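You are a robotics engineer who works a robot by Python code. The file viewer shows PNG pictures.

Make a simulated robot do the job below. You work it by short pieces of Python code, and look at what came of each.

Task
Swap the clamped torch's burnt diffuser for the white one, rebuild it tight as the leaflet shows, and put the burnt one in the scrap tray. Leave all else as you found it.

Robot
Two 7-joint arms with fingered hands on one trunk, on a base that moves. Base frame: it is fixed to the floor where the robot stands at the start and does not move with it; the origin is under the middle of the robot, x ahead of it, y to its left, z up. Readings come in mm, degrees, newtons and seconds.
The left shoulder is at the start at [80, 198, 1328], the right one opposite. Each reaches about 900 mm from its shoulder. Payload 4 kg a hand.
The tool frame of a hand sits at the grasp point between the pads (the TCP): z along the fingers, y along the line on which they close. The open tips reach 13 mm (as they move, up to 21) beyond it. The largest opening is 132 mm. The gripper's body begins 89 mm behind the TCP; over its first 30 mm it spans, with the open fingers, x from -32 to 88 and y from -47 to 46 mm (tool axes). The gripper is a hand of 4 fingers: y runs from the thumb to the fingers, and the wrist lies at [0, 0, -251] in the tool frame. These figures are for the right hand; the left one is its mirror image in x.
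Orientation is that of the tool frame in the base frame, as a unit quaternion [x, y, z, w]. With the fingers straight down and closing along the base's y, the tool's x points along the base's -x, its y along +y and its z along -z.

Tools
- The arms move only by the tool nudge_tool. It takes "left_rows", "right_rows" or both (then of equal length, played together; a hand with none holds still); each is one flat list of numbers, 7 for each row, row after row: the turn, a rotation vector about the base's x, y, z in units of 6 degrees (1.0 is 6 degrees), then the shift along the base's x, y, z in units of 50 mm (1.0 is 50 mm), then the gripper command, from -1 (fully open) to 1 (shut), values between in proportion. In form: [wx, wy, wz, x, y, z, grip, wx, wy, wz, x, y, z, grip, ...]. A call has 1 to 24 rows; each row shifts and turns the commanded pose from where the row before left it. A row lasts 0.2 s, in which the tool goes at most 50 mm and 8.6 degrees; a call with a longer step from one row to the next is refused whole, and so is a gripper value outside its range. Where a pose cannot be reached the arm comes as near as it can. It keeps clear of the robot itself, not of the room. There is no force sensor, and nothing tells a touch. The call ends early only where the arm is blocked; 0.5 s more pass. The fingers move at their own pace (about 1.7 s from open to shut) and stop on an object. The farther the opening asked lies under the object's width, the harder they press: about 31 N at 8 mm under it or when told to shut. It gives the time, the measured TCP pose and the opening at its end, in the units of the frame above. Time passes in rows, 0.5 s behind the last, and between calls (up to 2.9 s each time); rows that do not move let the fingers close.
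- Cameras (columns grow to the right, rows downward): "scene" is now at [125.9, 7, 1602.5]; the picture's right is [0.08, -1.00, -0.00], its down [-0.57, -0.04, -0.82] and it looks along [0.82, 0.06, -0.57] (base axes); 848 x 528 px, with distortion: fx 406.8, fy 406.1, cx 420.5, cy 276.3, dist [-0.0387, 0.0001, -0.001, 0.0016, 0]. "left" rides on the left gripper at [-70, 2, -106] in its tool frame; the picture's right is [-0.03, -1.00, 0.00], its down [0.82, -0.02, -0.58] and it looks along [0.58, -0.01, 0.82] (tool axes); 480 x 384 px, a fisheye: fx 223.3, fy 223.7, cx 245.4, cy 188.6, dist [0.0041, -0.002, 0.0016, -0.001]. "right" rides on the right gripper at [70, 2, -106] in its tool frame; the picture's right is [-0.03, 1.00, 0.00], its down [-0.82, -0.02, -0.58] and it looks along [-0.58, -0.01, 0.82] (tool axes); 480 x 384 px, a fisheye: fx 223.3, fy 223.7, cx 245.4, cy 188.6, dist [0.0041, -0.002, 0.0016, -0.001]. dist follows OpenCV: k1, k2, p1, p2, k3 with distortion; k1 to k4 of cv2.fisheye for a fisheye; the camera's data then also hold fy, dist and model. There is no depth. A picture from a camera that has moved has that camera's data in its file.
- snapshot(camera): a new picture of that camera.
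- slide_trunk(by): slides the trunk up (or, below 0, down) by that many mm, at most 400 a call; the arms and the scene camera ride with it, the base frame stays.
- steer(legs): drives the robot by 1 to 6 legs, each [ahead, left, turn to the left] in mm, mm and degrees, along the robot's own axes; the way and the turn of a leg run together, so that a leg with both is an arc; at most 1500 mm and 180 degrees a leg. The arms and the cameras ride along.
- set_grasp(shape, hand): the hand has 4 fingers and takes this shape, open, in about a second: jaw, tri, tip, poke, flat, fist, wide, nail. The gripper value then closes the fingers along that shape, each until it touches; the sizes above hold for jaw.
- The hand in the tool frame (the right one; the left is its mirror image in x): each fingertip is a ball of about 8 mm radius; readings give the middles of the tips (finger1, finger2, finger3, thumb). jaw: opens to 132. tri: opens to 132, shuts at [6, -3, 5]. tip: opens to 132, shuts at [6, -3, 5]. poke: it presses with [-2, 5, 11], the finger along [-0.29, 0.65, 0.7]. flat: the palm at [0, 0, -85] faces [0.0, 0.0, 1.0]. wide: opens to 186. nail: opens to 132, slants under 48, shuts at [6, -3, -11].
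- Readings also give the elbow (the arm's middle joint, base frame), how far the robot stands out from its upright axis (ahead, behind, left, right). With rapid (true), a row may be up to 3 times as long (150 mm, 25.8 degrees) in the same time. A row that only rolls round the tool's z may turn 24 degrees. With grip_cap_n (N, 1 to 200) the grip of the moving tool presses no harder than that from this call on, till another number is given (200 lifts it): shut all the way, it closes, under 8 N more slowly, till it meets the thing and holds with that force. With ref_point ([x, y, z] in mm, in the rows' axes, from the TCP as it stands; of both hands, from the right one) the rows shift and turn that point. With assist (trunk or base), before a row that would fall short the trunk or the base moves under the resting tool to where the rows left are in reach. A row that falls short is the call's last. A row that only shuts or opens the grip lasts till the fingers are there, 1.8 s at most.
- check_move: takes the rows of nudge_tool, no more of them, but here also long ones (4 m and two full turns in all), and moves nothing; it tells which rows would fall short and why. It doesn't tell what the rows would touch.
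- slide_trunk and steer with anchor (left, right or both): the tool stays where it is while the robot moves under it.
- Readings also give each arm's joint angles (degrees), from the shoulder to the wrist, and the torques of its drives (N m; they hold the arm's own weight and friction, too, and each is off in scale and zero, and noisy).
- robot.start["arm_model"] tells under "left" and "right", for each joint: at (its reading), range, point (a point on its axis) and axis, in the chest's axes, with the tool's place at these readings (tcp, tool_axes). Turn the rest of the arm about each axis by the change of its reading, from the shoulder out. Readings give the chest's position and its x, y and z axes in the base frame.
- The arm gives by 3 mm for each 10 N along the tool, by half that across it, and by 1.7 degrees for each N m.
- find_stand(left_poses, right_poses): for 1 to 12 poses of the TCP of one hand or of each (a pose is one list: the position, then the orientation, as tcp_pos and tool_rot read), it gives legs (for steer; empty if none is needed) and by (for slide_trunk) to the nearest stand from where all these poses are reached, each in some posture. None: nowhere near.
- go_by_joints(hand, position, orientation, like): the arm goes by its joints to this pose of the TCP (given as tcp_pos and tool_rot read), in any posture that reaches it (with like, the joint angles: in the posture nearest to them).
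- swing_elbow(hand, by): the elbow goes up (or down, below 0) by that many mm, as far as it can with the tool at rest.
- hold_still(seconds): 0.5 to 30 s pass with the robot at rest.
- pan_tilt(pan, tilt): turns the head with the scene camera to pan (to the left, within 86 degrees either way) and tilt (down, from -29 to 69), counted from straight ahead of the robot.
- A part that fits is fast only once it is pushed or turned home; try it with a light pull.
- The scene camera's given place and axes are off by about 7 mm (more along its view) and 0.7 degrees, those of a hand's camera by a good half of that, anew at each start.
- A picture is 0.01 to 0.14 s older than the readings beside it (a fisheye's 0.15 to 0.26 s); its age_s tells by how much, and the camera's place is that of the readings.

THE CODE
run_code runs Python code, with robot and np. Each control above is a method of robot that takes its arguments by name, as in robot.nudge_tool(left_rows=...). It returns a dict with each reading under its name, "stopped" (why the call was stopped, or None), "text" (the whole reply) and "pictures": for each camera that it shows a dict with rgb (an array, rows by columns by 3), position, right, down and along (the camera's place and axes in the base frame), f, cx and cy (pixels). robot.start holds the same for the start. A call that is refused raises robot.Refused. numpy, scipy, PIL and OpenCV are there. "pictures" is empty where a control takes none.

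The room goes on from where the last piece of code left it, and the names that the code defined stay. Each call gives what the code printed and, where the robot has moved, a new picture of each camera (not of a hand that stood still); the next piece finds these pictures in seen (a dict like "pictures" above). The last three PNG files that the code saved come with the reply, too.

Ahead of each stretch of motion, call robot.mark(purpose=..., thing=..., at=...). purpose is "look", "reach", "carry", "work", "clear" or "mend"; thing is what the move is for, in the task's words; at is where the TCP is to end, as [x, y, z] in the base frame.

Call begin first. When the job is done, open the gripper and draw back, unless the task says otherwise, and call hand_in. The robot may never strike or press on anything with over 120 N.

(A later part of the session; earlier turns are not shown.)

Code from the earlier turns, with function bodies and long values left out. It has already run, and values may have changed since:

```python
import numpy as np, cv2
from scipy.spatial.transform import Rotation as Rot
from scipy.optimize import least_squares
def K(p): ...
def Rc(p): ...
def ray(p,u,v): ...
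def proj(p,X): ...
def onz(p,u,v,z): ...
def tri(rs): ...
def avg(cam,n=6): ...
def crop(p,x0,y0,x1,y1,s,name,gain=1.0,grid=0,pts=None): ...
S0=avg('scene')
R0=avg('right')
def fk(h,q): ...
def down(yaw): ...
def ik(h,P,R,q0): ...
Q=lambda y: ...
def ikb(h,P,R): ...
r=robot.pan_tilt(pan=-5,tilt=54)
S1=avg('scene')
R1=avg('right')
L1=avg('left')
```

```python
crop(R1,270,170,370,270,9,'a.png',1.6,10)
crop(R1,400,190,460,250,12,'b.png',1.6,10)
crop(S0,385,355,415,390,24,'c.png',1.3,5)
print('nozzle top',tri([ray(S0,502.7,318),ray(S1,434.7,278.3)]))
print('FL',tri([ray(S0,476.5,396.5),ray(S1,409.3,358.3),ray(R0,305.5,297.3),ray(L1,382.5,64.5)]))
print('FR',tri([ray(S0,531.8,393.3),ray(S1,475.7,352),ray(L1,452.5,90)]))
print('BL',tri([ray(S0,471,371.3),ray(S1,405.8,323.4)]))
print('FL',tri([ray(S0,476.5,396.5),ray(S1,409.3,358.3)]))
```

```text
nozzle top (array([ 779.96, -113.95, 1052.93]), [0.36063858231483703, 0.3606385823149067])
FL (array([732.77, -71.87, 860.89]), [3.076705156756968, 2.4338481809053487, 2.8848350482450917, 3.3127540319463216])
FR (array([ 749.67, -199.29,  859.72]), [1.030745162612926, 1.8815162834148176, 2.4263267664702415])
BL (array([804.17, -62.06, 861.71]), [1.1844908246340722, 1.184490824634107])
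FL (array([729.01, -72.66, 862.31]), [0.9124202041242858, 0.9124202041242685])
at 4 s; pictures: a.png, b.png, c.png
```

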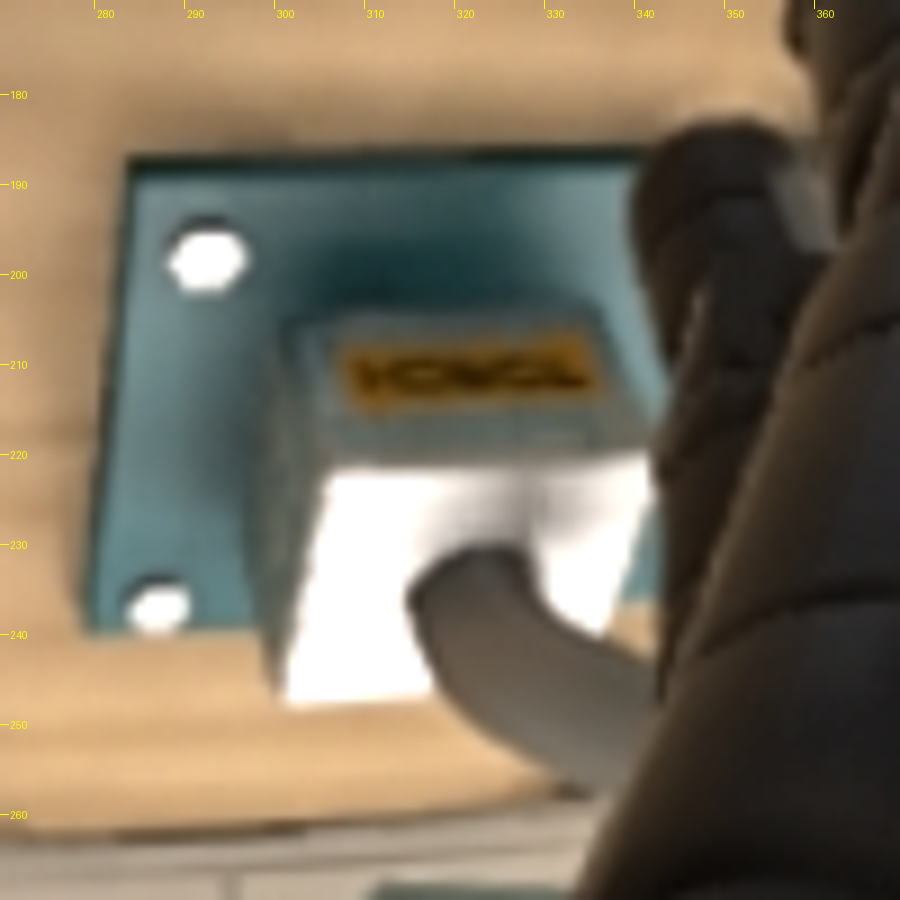

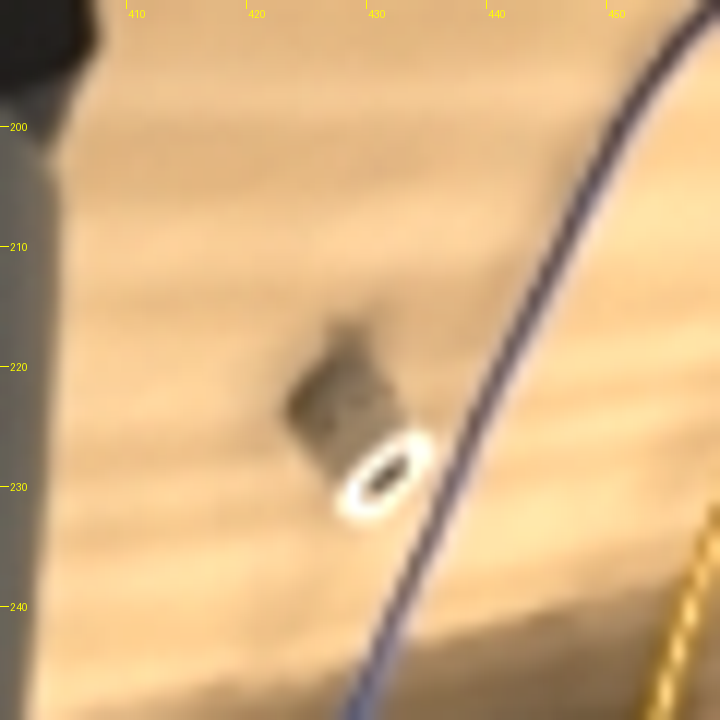

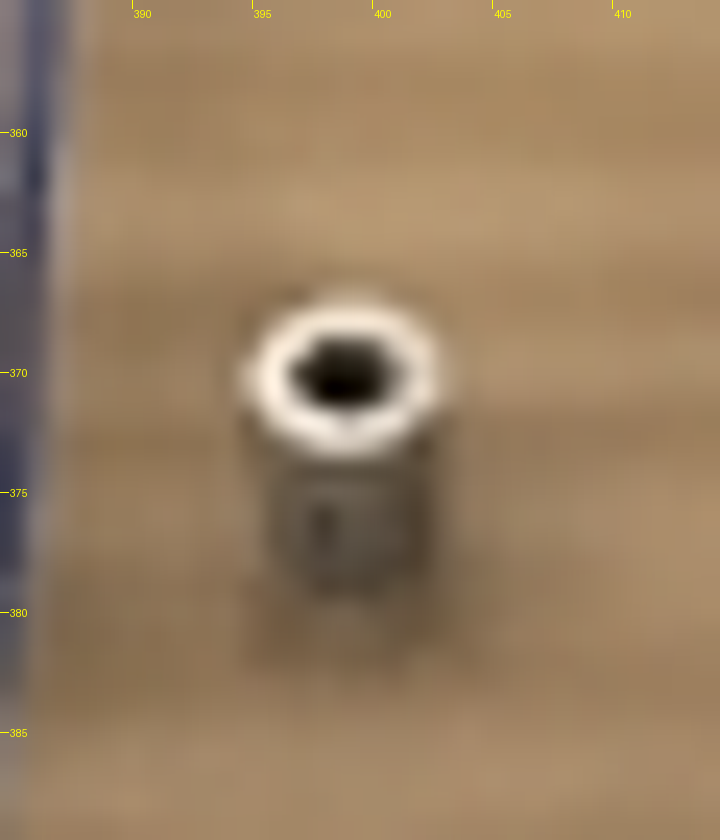

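```python
print('white',tri([ray(S0,398.9,370.1),ray(R1,431.6,229.1)]))
robot.mark(purpose="reach",thing="torch nozzle",at=[652,-267,1082])
r=robot.slide_trunk(by=95)
r=robot.set_grasp(shape='tri',hand='right')
print(r['text']); last=r
S2=avg('scene'); R2=avg('right'); L2=avg('left')
```

```text
white (array([793.55, 108.89, 869.95]), [5.042518586702259, 5.042518586702084])
time_s: 6.5
left_tcp_pos: [641.8, 67.0, 1080.9]
left_tool_rot: [-0.061, 0.998, 0.0, -0.001]
left_gripper_width: 131.8
left_shape: jaw
left_fingertips: [[-17.5, 72.6, 4.4], [17.9, 74.4, 4.3], [18.5, -74.1, 4.7], [-18.3, -73.6, 4.7]]
left_joint angles: [-12.4, -54.1, 96.2, 75.8, 106.2, 163.4, -151.3]
left_joint torques: [0.95, 3.72, 10.92, 6.11, -0.1, 0.1, 0.02]
left_elbow: [356.7, 94.9, 1221.6]
right_tcp_pos: [651.6, -266.6, 1081.6]
right_tool_rot: [-0.06, 0.998, 0.0, 0.0]
right_gripper_width: 131.9
right_shape: tri
right_fingertips: [[17.7, 74.2, 5.3], [-17.6, 73.8, 5.2], [-18.0, -74.1, 5.8], [17.5, -74.2, 4.9]]
right_joint angles: [0.1, -64.2, 95.4, 86.6, 106.5, 163.1, 16.4]
right_joint torques: [-0.79, 2.99, 14.5, 6.25, -0.04, 0.09, -0.03]
right_elbow: [366.5, -299.8, 1222.8]
trunk travel left (down, up): [-832.0, 8.0]
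robot x, y, heading: [293.3, -110.7, 6.7]
stands out: [459.0, 275.0, 291.0, 281.0]
chest position: [297.8, -111.6, 1420.0]
chest axes: [[0.9927, 0.121, -0.0007], [-0.121, 0.9927, 0.0001], [0.0007, 0.0, 1.0]]
head pan, tilt: [-4.9, 53.9]
at 7 s; pictures: scene, right, left
```

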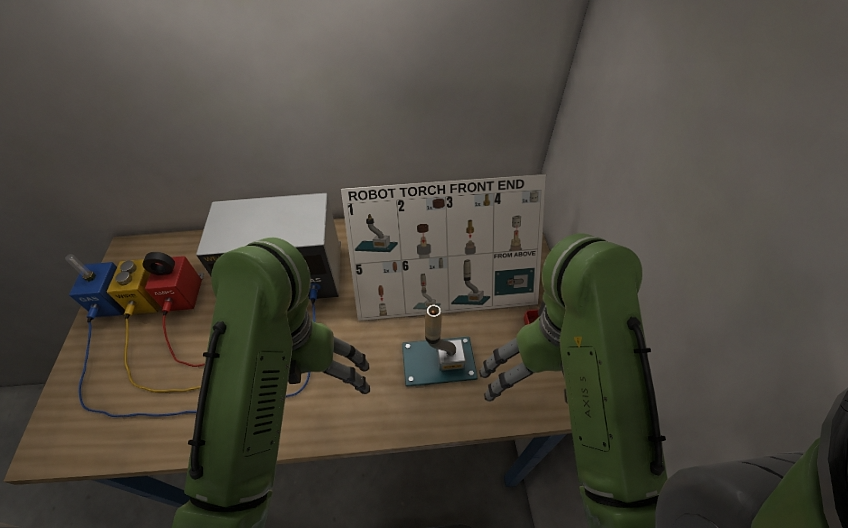

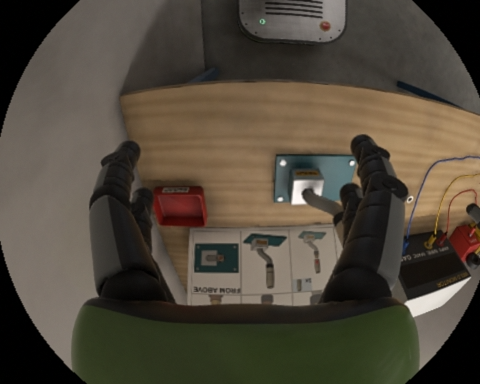

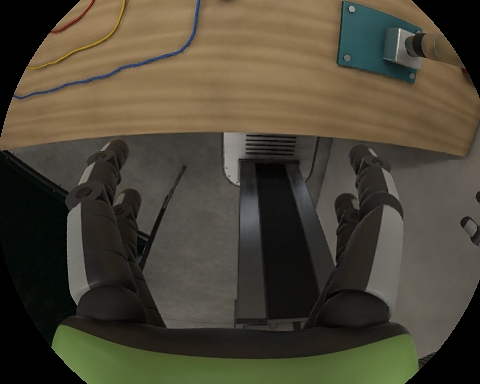

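```python
CMD={h:dict(P=np.array(last[h+'_tcp_pos'],float),R=down(6.95),g=-1.0) for h in ('left','right')}
LOG=[]
def gw(w): return float(np.clip(1-2*w/132,-1,1))
def yaw_of(q):
    x=Rot.from_quat(q).apply([-1,0,0]); return np.degrees(np.arctan2(x[1],x[0]))
def show(r,hs=('left','right')):
    if r['stopped']: print('STOPPED',r['stopped'])
    for h in hs:
        R=Rot.from_quat(r[h+'_tool_rot'])
        print(h,'t',r['time_s'],'pos',r[h+'_tcp_pos'],'cmd',CMD[h]['P'].round(1),'yaw %.1f'%yaw_of(r[h+'_tool_rot']),'z',(R.apply([0,0,1])*57.3).round(2),'w',r[h+'_gripper_width'])
        print('   tips',r[h+'_fingertips'],'\n   q',r[h+'_joint angles'],'tau',r[h+'_joint torques'])
def seg(st,P=None,dP=None,dyaw=0,rv=None,g=None,n=None,v=35,w=8,ease=True,piv=None):
    """rows from state st (changed in place). piv: tool-frame point that stays on the straight line"""
    P0=st['P'].copy();R0_=st['R'];g0=st['g']
    rv=np.array([0,0,dyaw],float) if rv is None else np.array(rv,float)
    pv=np.zeros(3) if piv is None else np.array(piv,float)
    A0=P0+R0_.apply(pv)
    A1=A0+np.array(dP,float) if dP is not None else (A0 if P is None else np.array(P,float))
    g1=g0 if g is None else g
    k=1.3 if ease else 1
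    if n is None: n=int(max(1,np.ceil(k*np.linalg.norm(A1-A0)/v),np.ceil(k*np.linalg.norm(rv)/w)))
    t=np.arange(n+1)/n
    s=(0.6*(3*t**2-2*t**3)+0.4*t) if ease else t
    rows=[];Pp=P0
    for i in range(1,n+1):
        Ri=Rot.from_rotvec(np.radians(rv*s[i]))*R0_
        Pi=A0+(A1-A0)*s[i]-Ri.apply(pv)
        rows.append(list(rv*(s[i]-s[i-1])/6)+list((Pi-Pp)/50)+[g0+(g1-g0)*t[i]]); Pp=Pi
    st['P']=Pp;st['R']=Ri;st['g']=g1
    return rows
def st_(h): return dict(P=CMD[h]['P'].copy(),R=CMD[h]['R'],g=CMD[h]['g'])
flat=lambda rows:[float(x) for r in rows for x in r]
def play(right=None,left=None,**kw):
    """right/left: (state, rows)"""
    global last
    a={h:v for h,v in (('right',right),('left',left)) if v is not None}
    n=max(len(v[1]) for v in a.values())
    rows={h:v[1]+[[0]*6+[v[0]['g']]]*(n-len(v[1])) for h,v in a.items()}
    for i in range(0,n,24):
        r=robot.nudge_tool(**{h+'_rows':flat(x[i:i+24]) for h,x in rows.items()},**kw)
        last=r; LOG.append({k:v for k,v in r.items() if k not in('pictures','text')})
        if r['stopped']: print(r['text']); break
    for h,v in a.items(): CMD[h]=v[0]
    show(r,tuple(a)); return r
def chk(h,rows): print(robot.check_move(**{h+'_rows':flat(rows)})['text'])
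s=st_('right'); rows=seg(s,P=[778,-112,1092],g=gw(70))
chk('right',rows)
```

```text
every row is in reach
right fingertips at the last pose, as now bent (base frame): [[751.0, -41.0, 1088.0], [787.0, -37.0, 1088.0], [804.0, -184.0, 1087.0], [769.0, -188.0, 1088.0]]
at 7 s; pictures: scene
```

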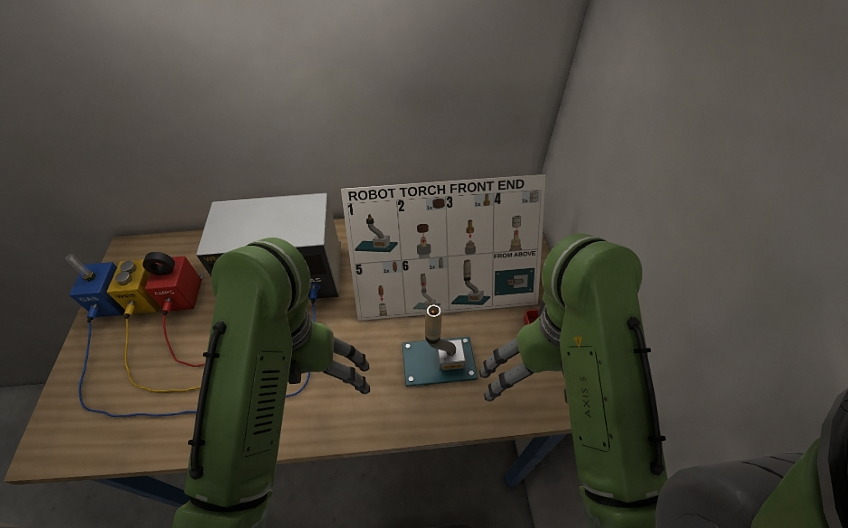

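```python
robot.mark(purpose="reach",thing="torch nozzle",at=[778,-112,1092])
r=play(right=(s,rows))
R3=avg('right'); S3=avg('scene',3); L3=avg('left',3)
crop(R3,140,100,360,310,5,'a.png',1.5,20)
```

```text
right t 8.7 pos [777.5, -111.7, 1093.5] cmd [ 778. -112. 1092.] yaw 7.0 z [ -0.11  -0.01 -57.3 ] w 56.0
   tips [[17.3, 31.3, 4.4], [-17.9, 30.9, 5.4], [-18.4, -31.3, 3.5], [18.2, -40.3, 4.8]] 
   q [-19.2, -13.3, 83.9, 46.3, 109.5, 160.0, 38.6] tau [-0.27, 10.44, 16.94, 6.33, 0.08, 0.05, 0.03]
at 9 s; pictures: scene, right, a.png
```

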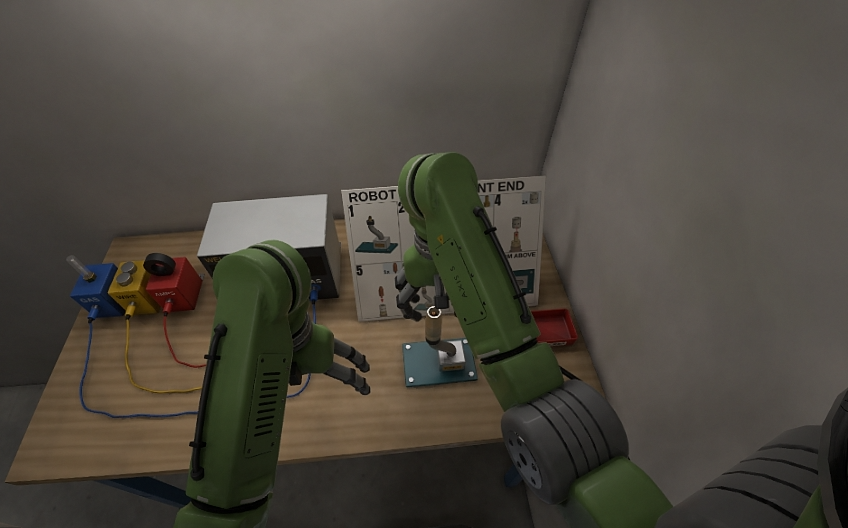

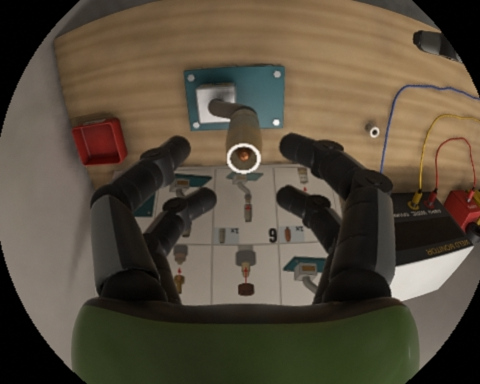

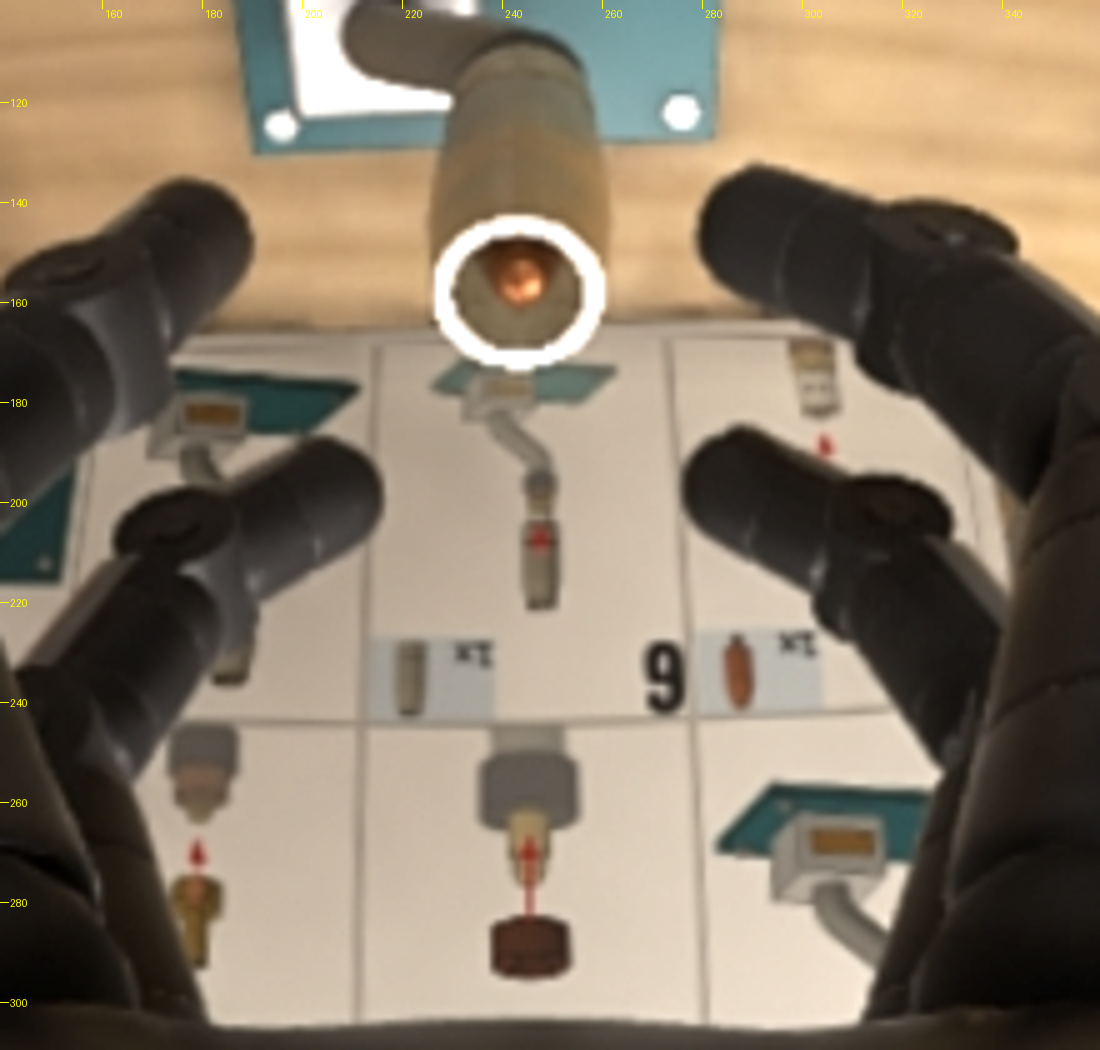

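```python
def blob(p,uv,rad=5,thr=0.5):
    g=p['rgb'].astype(float)[...,0]
    u,v=uv
    for _ in range(3):
        x0,y0=int(round(u))-rad,int(round(v))-rad
        w=g[max(y0,0):y0+2*rad+1,max(x0,0):x0+2*rad+1]
        yy,xx=np.mgrid[max(y0,0):max(y0,0)+w.shape[0],max(x0,0):max(x0,0)+w.shape[1]]
        m=np.hypot(xx-u,yy-v)<=rad
        lo,hi=np.percentile(w[m],15),w[m].max()
        k=np.clip((w-lo)/(hi-lo)-thr+.15,0,.3)*m
        u,v=(k*xx).sum()/k.sum(),(k*yy).sum()/k.sum()
    return np.array([u,v])
OBS=[]  # (cam, pic, name, uv)
def add(cam,p,name,uv,rad=None):
    if rad: uv=blob(p,uv,rad)
    OBS.append((cam,p,name,np.array(uv,float))); return uv
for cam,p,L in [('scene',S1,dict(FL=(409.3,358.3),FR=(475.7,352),BL=(405.8,323.4),BR=(468.7,317.8))),
  ('scene',S2,dict(FL=(411,379),FR=(470.5,373),BL=(408,346),BR=(465,341))),
  ('right',R1,dict(FR=(292.7,198.5),BR=(287.2,237.2))),
  ('right',R2,dict(FR=(283,163),BR=(280.5,199),FL=(352,163))),
  ('right',R3,dict(FR=(191,78),BR=(195.7,124.7),FL=(277,74),BL=(276,122))),
  ('left',L1,dict(FL=(382.5,64.5),FR=(452.5,90))),
  ('left',L2,dict(FL=(347,58),BL=(352,9),FR=(412,76)))]:
    for n,uv in L.items():
        print(cam,n,uv,add(cam,p,n,uv,4 if cam=='scene' else 6))
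crop(L2,330,0,480,100,8,'a.png',1.5,10,[o[3] for o in OBS if o[1] is L2])
crop(R2,260,140,430,220,7,'b.png',1.5,10,[o[3] for o in OBS if o[1] is R2])
crop(S2,395,295,485,395,9,'c.png',1.2,10,[o[3] for o in OBS if o[1] is S2])
```

```text
scene FL (409.3, 358.3) [409.19 358.47]
scene FR (475.7, 352) [475.71 352.05]
scene BL (405.8, 323.4) [405.96 323.51]
scene BR (468.7, 317.8) [468.62 317.8 ]
scene FL (411, 379) [410.47 378.37]
scene FR (470.5, 373) [470.91 372.43]
scene BL (408, 346) [407.33 345.44]
scene BR (465, 341) [464.58 340.08]
right FR (292.7, 198.5) [292.56 198.45]
right BR (287.2, 237.2) [287.37 240.39]
right FR (283, 163) [282.52 162.67]
right BR (280.5, 199) [279.97 199.52]
right FL (352, 163) [351.72 162.85]
right FR (191, 78) [190.55  77.54]
right BR (195.7, 124.7) [196.75 124.06]
right FL (277, 74) [276.87  73.78]
right BL (276, 122) [275.78 122.11]
left FL (382.5, 64.5) [382.41  64.46]
left FR (452.5, 90) [458.31  91.52]
left FL (347, 58) [346.67  57.47]
left BL (352, 9) [351.48   8.53]
left FR (412, 76) [418.02  76.94]
at 9 s; pictures: a.png, b.png, c.png
```

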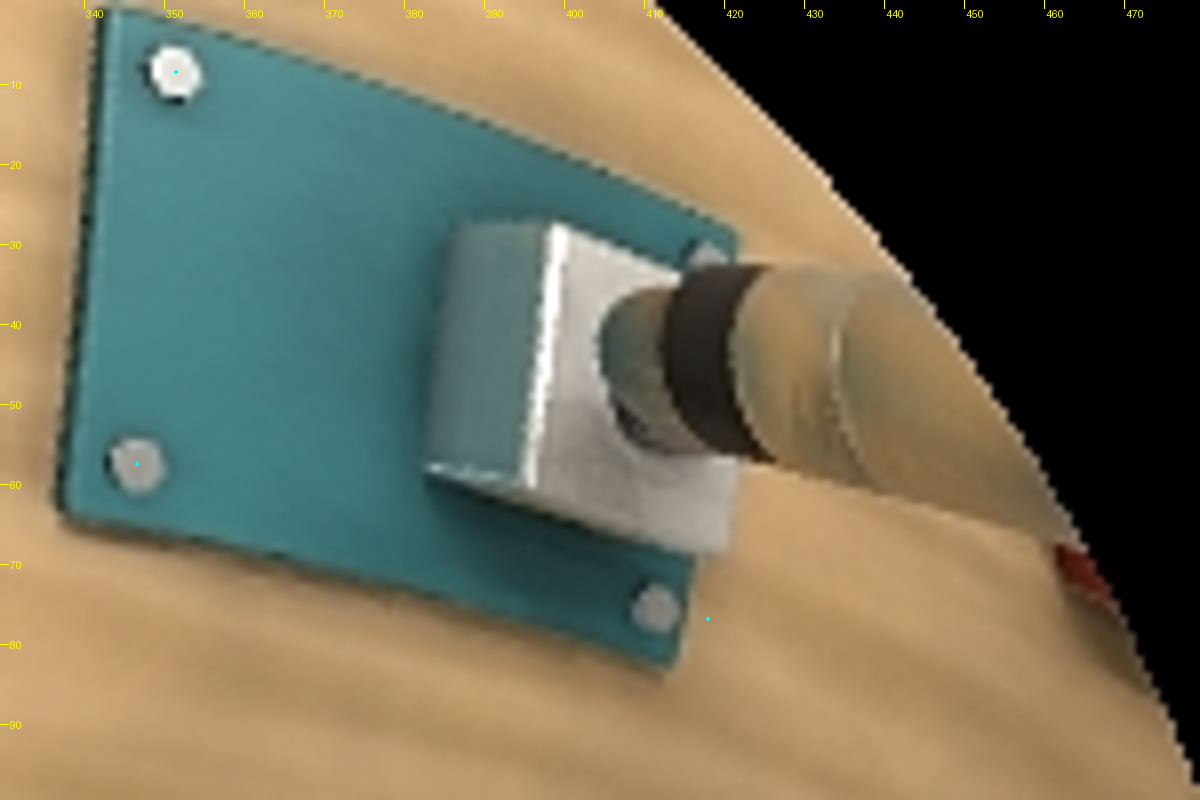

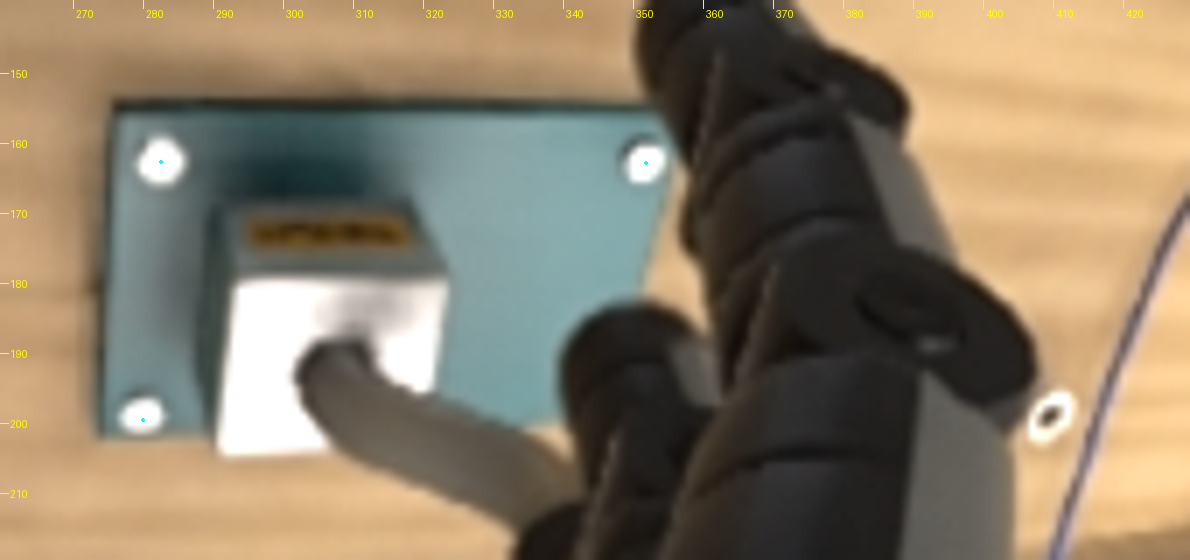

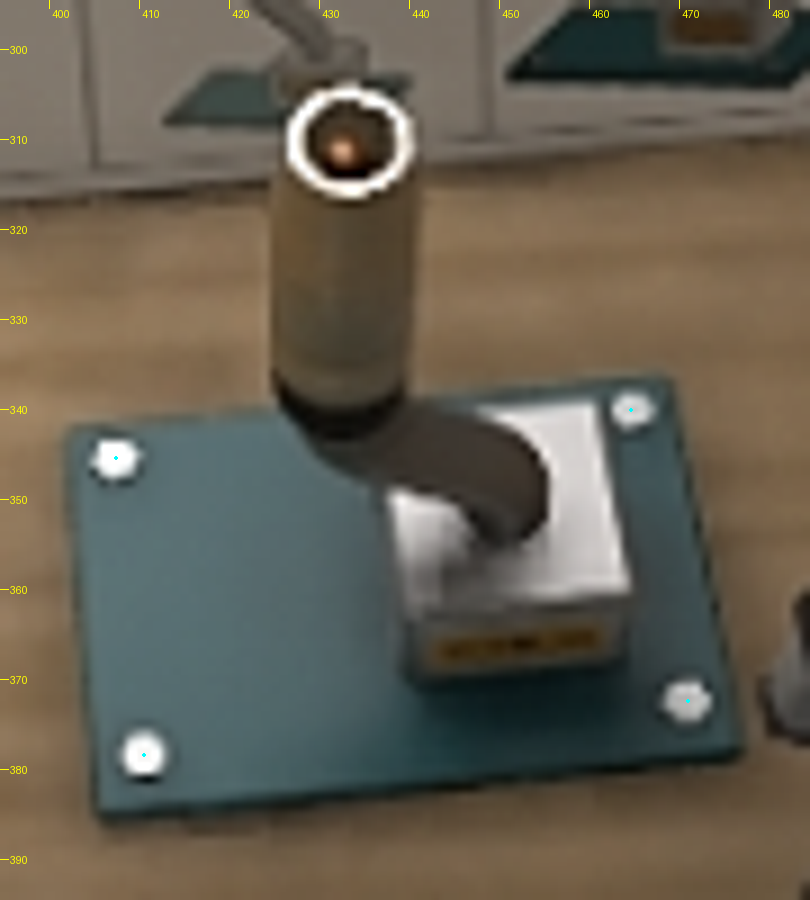

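```python
def fix(p,name,uv):
    for i,o in enumerate(OBS):
        if o[1] is p and o[2]==name: OBS[i]=(o[0],p,name,np.array(uv,float))
fix(R1,'BR',(287.2,237.2));fix(R3,'BR',(195.7,124.7));fix(L1,'FR',(452.5,90));fix(L2,'FR',(411.4,75.5))
add('scene',S1,'N',(434.7,278.3));add('scene',S2,'N',(433.4,310.3));add('right',R3,'N',(243.5,157.8))
add('right',R1,'W',(431.6,229.1));add('right',R2,'W',(409.8,198.8))
crop(R3,350,105,400,155,16,'a.png',1.0,5)
add('right',R3,'W',(374,131.8))
for n,uv in dict(FL=(476.5,396.5),FR=(531.8,393.3),BL=(471,371.3)).items(): add('scene',S0,n,uv,3)
add('scene',S0,'N',(502.7,318));add('scene',S0,'W',(398.9,370.1));add('right',R0,'FL',(305.5,297.3))
CAL={c:np.zeros(6) for c in ('scene','right','left')}
def cor(cam,p,x=None):
    x=CAL[cam] if x is None else x
    R=Rc(p); q=dict(p); q['position']=np.array(p['position'])+R@x[:3]
    R2_=R@Rot.from_rotvec(np.radians(x[3:])).as_matrix(); q['right'],q['down'],q['along']=R2_.T
    return q
PTS={}
EXTRA=[]  # functions(cal,pts)->residuals
def BA(verbose=True):
    names=sorted({o[2] for o in OBS}); cams=list(CAL)
    pics=[]
    for o in OBS:
        if not any(o[1] is q for q in pics): pics.append(o[1])
    idx=[[i for i,q in enumerate(pics) if q is o[1]][0] for o in OBS]
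    X0=[PTS[n] if n in PTS else tri([ray(cor(o[0],o[1]),*o[3]) for o in OBS if o[2]==n])[0] for n in names]
    def un(x): return {c:x[6*i:6*i+6] for i,c in enumerate(cams)},{n:x[18+3*i:21+3*i] for i,n in enumerate(names)},x[18+3*len(names):].reshape(-1,6)
    def f(x):
        cal,pts,pp=un(x); res=[]
        cp={}
        for o,i in zip(OBS,idx):
            if i not in cp: cp[i]=cor(o[0],o[1],cal[o[0]]+pp[i])
            res+=list((proj(cp[i],pts[o[2]])-o[3])/0.3)
        for c in cams: res+=list(cal[c]/(np.array([4,4,6,.45,.45,.45])*(1 if c=='scene' else .6)))
        res+=list((pp/np.array([.4,.4,.4,.06,.06,.06])).ravel())
        res+=[(pts[n][2]-pts['FL'][2])/.2 for n in('FR','BL','BR')]
        for e in EXTRA: res+=list(e(cal,pts))
        return np.array(res)
    s=least_squares(f,np.r_[np.concatenate([CAL[c] for c in cams]),np.ravel(X0),np.zeros(6*len(pics))],loss='soft_l1',f_scale=2)
    cal,pts,pp=un(s.x); CAL.update(cal); PTS.update(pts)
    sd=np.sqrt(np.diag(np.linalg.inv(s.jac.T@s.jac))); c2,p2,_=un(sd)
    for c in cams: print(c,CAL[c],c2[c])
    for n in names: print(n,PTS[n],p2[n])
    r=s.fun[:2*len(OBS)].reshape(-1,2)*.3; print('rms px',np.sqrt((r**2).mean()),'worst',[(OBS[i][0],OBS[i][2],r[i]) for i in np.argsort(-np.abs(r).max(1))[:3]])
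BA()
```

```text
scene [-2.7   3.6   0.93  0.88  0.16  0.79] [2.58 2.87 3.09 0.2  0.18 0.16]
right [ 1.    1.23 -2.43 -0.09  0.08  0.  ] [1.8  1.92 2.1  0.16 0.16 0.12]
left [ 1.58 -0.56  0.16 -0.05  0.22 -0.12] [1.93 1.89 2.33 0.22 0.21 0.2 ]
BL [812.28 -59.42 867.32] [1.97 1.91 2.35]
BR [ 827.52 -184.61  867.32] [1.99 1.94 2.35]
FL [736.41 -68.63 867.32] [1.9  1.86 2.34]
FR [ 752.   -194.17  867.36] [1.93 1.91 2.33]
N [ 781.27 -112.16 1060.67] [2.04 1.78 2.78]
W [797.83 112.84 875.89] [2.08 2.1  2.64]
rms px 0.13431047886499717 worst [('right', 'BR', array([-0.02, -0.52])), ('right', 'FL', array([0.02, 0.34])), ('right', 'FR', array([-0.02, -0.29]))]
at 9 s; pictures: a.png
```

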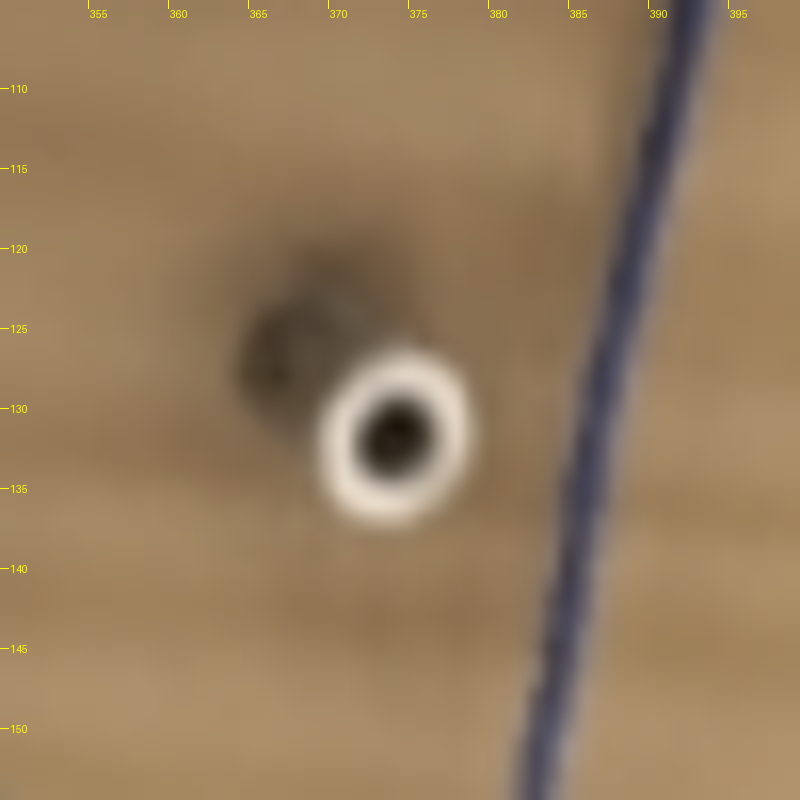

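```python
def toolpose(r,h): return np.array(r[h+'_tcp_pos'],float),Rot.from_quat(r[h+'_tool_rot'])
CAMT={'right':np.array([70,2,-106.]),'left':np.array([-70,2,-106.])}
def ball_outline(p,C,r=8,n=36):
    d=C-p['position'];D=np.linalg.norm(d);d=d/D
    a=np.cross(d,[0,1,0.1]);a/=np.linalg.norm(a);b=np.cross(d,a)
    t=np.linspace(0,2*np.pi,n,endpoint=False)
    return proj(p,C-d*r*r/D+r*np.sqrt(1-r*r/D/D)*(np.outer(np.cos(t),a)+np.outer(np.sin(t),b)))
def circ(C,r,n=36,R=None):
    t=np.linspace(0,2*np.pi,n,endpoint=False); v=r*np.stack([np.cos(t),np.sin(t),0*t],1)
    return np.array(C)+(v if R is None else R.apply(v))
rd3=dict(last)
P,R=toolpose(rd3,'right'); p=cor('right',R3)
print(R.inv().apply(R3['position']-P), R.inv().apply(Rc(R3).T).round(4).tolist())
pts=[ball_outline(p,P+R.apply(t)) for t in rd3['right_fingertips']]
N=PTS['N']
pts+=[proj(p,circ(N,12.5)),proj(p,circ(N-[0,0,80],14))]
crop(R3,160,100,320,225,8,'a.png',1.8,10,np.vstack(pts))
```

```text
[  69.44    0.75 -105.96] [[-0.028, 0.9996, -0.0012], [-0.8175, -0.0236, -0.5755], [-0.5753, -0.0151, 0.8178]]
at 9 s; pictures: a.png
```

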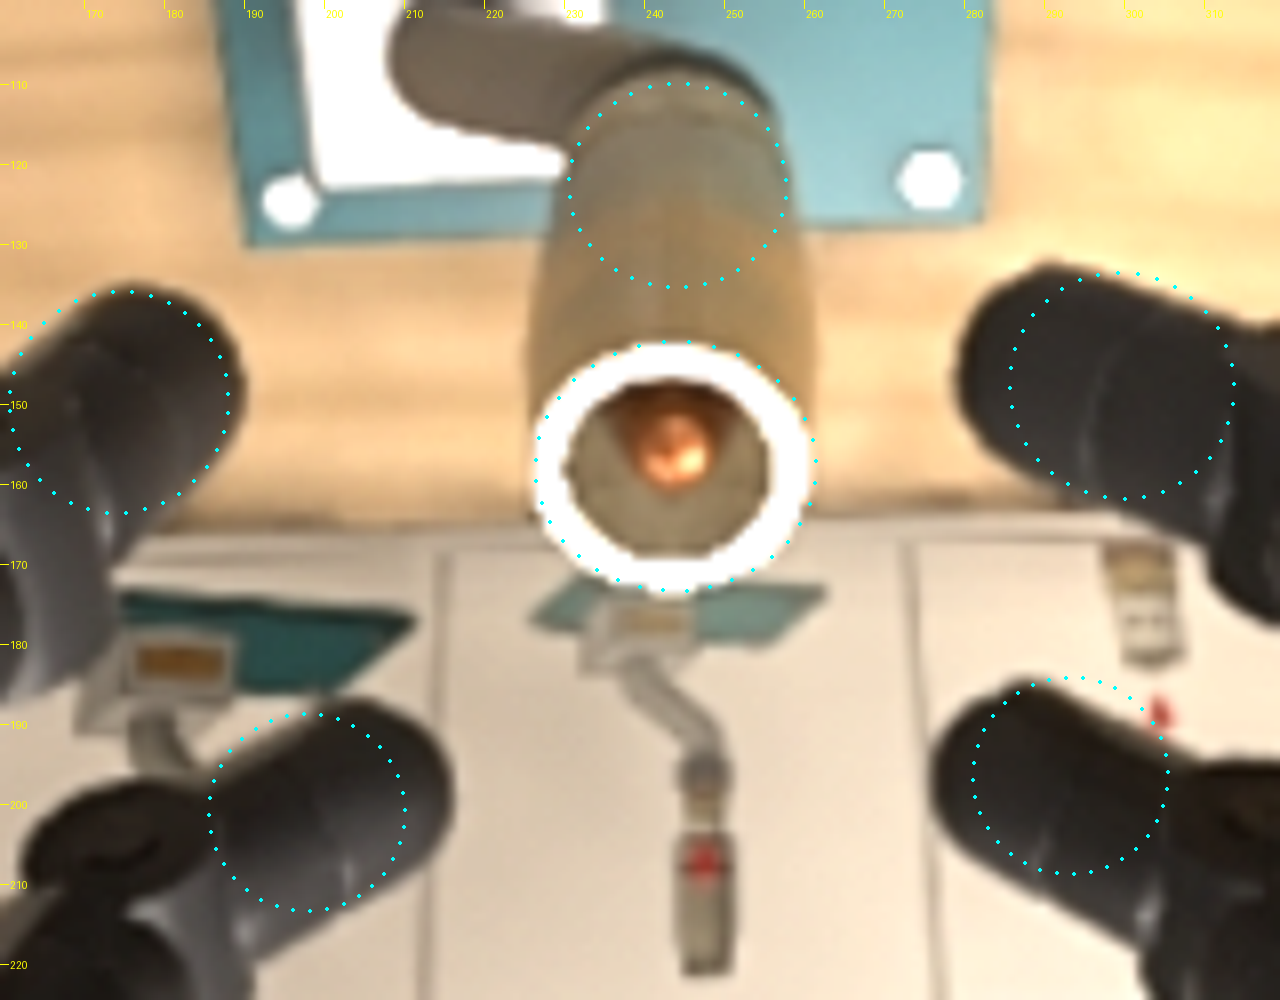

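```python
r=robot.snapshot(camera='right'); print(r.keys()); print(r['text'])
crop(r['pictures']['right'],160,100,320,225,8,'a.png',1.8,10,np.vstack(pts))
P,R=toolpose(robot.start,'right'); p=robot.start['pictures']['right']
print(R.inv().apply(p['position']-P))
p=cor('right',p)
crop(R2,80,120,400,260,4,'b.png',1.8,20,np.vstack([ball_outline(p,P+R.apply(t)) for t in robot.start['right_fingertips']]))
```

```text
dict_keys(['stopped', 'text', 'taken', 'pictures'])
taken
[  69.4    1.2 -106.6]
at 9 s; pictures: a.png, b.png
```

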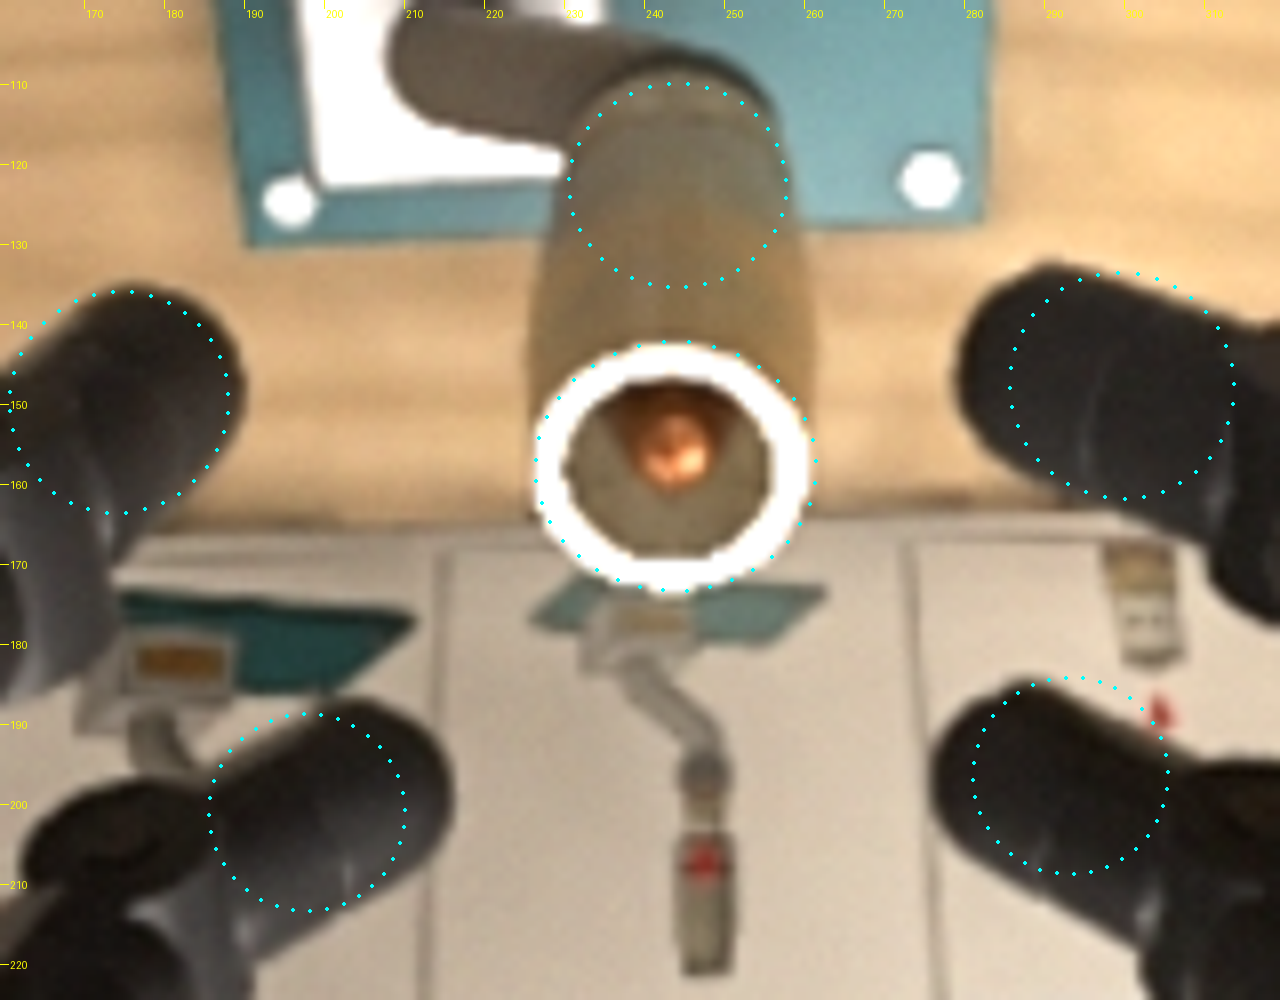

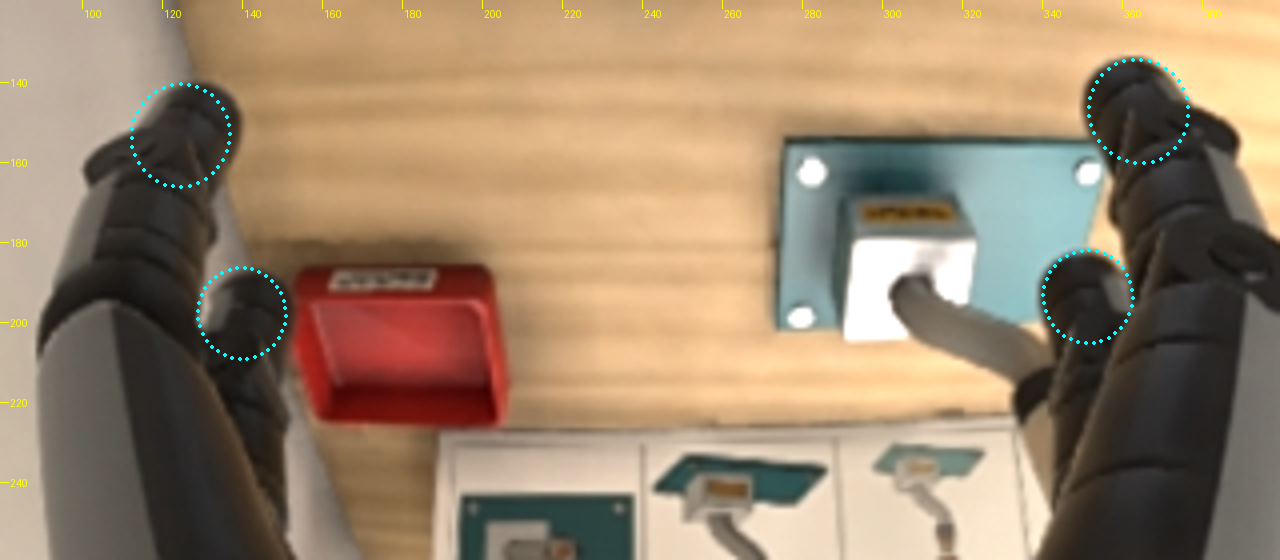

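```python
robot.mark(purpose="reach",thing="torch nozzle",at=[781,-112,1030])
r=robot.set_grasp(shape='jaw',hand='right'); CMD['right']['g']=-1
s=st_('right'); rows=seg(s,P=[781.3,-112.2,1030],g=gw(40),n=7)
r=play(right=(s,rows)); rd4=dict(r)
R4=avg('right'); S4=avg('scene',3)
P,R=toolpose(r,'right'); p=cor('right',R4); print(R.inv().apply(R4['position']-P))
pts=[ball_outline(p,P+R.apply(t)) for t in r['right_fingertips']]+[proj(p,circ(N,12.5)),proj(p,circ(N-[0,0,80],14))]
crop(R4,165,110,325,270,7,'a.png',1.6,10,np.vstack(pts))
```

```text
right t 12.2 pos [780.7, -112.2, 1030.9] cmd [ 781.3 -112.2 1030. ] yaw 6.9 z [ -0.11  -0.01 -57.3 ] w 38.1
   tips [[18.1, 27.6, 4.7], [-17.6, 26.7, 5.6], [-17.6, -27.1, 5.6], [18.2, -27.4, 4.8]] 
   q [-19.0, -11.3, 67.9, 55.9, 120.1, 147.7, 49.1] tau [-0.85, 10.4, 16.81, 6.34, -0.01, 0.11, -0.04]
[  69.37    2.01 -106.06]
at 12 s; pictures: scene, right, a.png
```

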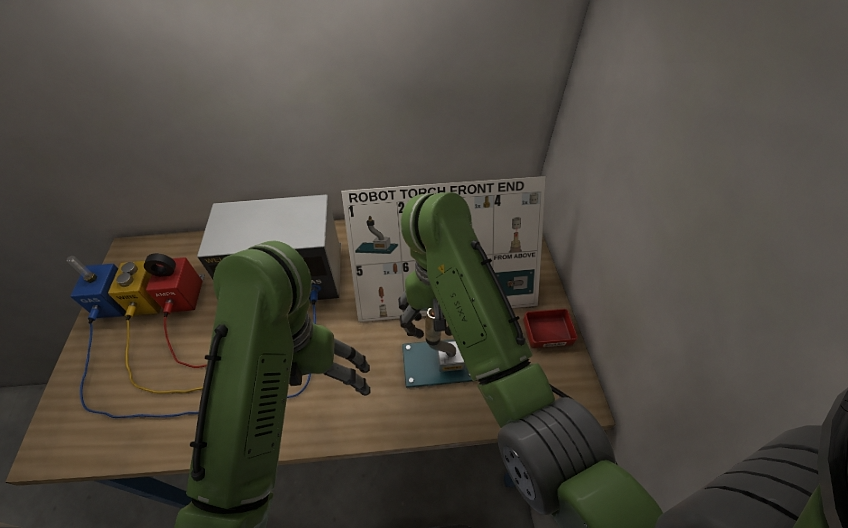

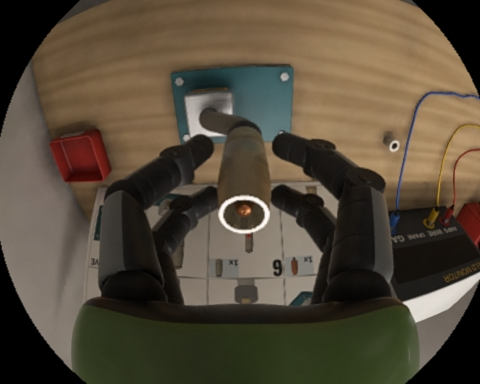

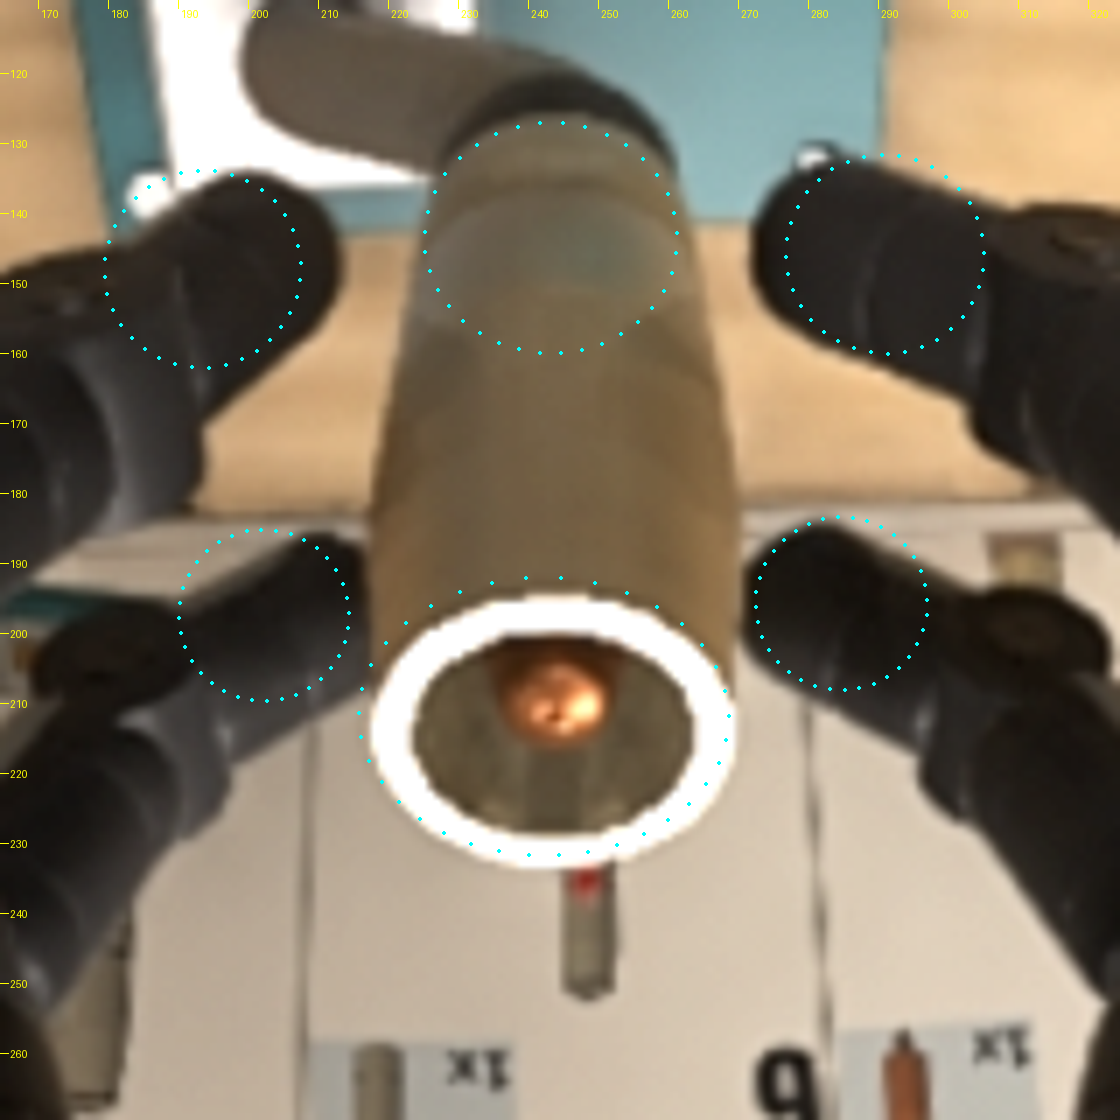

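```python
add('right',R4,'N',(243.6,214.0))
print(add('right',R4,'FL',(284.5,76.5),7),add('right',R4,'FR',(179,81.5),7),blob(R4,(394,146),6))
add('right',R4,'W',(394.2,145.9))
crop(R4,375,120,415,160,16,'a.png',1.0,5,[(394.2,145.9)])
BA()
N=PTS['N']; P,R=toolpose(rd4,'right'); print(R.inv().apply(N-P))
```

```text
[284.18  76.47] [178.8   81.37] [394.   146.63]
scene [-2.79  3.95  0.57  0.93  0.14  0.8 ] [2.54 2.78 3.03 0.19 0.17 0.16]
right [ 0.71  1.26 -2.31 -0.12  0.16  0.03] [1.75 1.91 2.04 0.15 0.15 0.11]
left [ 1.34 -0.58 -0.16 -0.05  0.22 -0.12] [1.87 1.87 2.3  0.22 0.21 0.19]
BL [812.49 -59.09 867.52] [1.92 1.86 2.33]
BR [ 827.74 -184.29  867.5 ] [1.95 1.9  2.32]
FL [736.6  -68.37 867.51] [1.86 1.82 2.31]
FR [ 752.2  -193.93  867.55] [1.9  1.87 2.31]
N [ 781.34 -111.92 1060.85] [1.95 1.74 2.39]
W [797.93 113.29 876.56] [1.97 2.04 2.57]
rms px 0.13275768476045322 worst [('right', 'BR', array([-0.02, -0.52])), ('right', 'FL', array([0.02, 0.32])), ('right', 'BR', array([0.1 , 0.29]))]
[ -0.61   0.2  -29.95]
at 12 s; pictures: a.png
```

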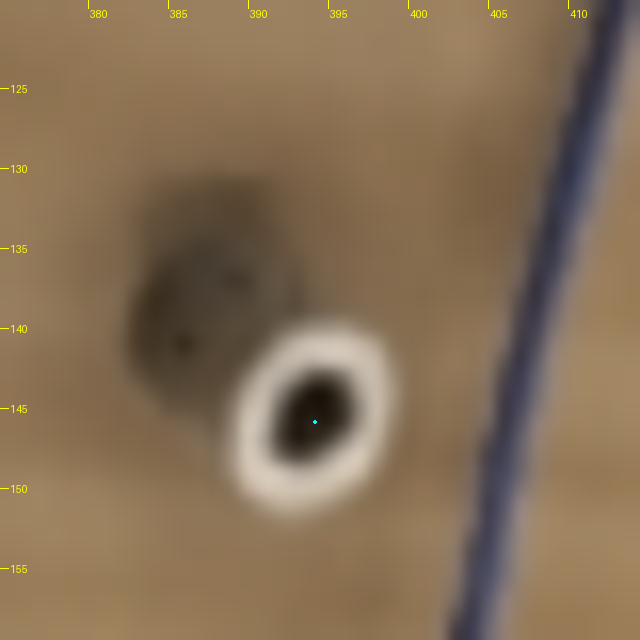

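```python
robot.mark(purpose="reach",thing="torch nozzle",at=[781,-112,1030])
s=st_('right'); rows=seg(s,g=1,n=1)
r=play(right=(s,rows)); rd5=dict(r)
R5=avg('right')
P,R=toolpose(r,'right'); p=cor('right',R5); print(R.inv().apply(R5['position']-P))
pts=[ball_outline(p,P+R.apply(t)) for t in r['right_fingertips']]+[proj(p,circ(N,12.5)),proj(p,circ(N-[0,0,80],14))]
crop(R5,165,110,325,270,7,'a.png',1.6,10,np.vstack(pts))
```

```text
right t 14.1 pos [782.4, -111.5, 1031.8] cmd [ 781.3 -112.2 1030. ] yaw 6.9 z [ -0.11  -0.01 -57.3 ] w 7.8
   tips [[18.2, 14.1, 5.6], [-17.8, 8.6, 5.1], [-18.5, -7.1, 6.3], [18.5, -14.0, 5.6]] 
   q [-18.9, -11.4, 68.1, 55.9, 120.1, 147.8, 48.9] tau [-1.31, 9.83, 16.47, 6.46, 0.37, 0.28, -0.03]
[  70.61   -0.76 -105.66]
at 14 s; pictures: scene, right, a.png
```

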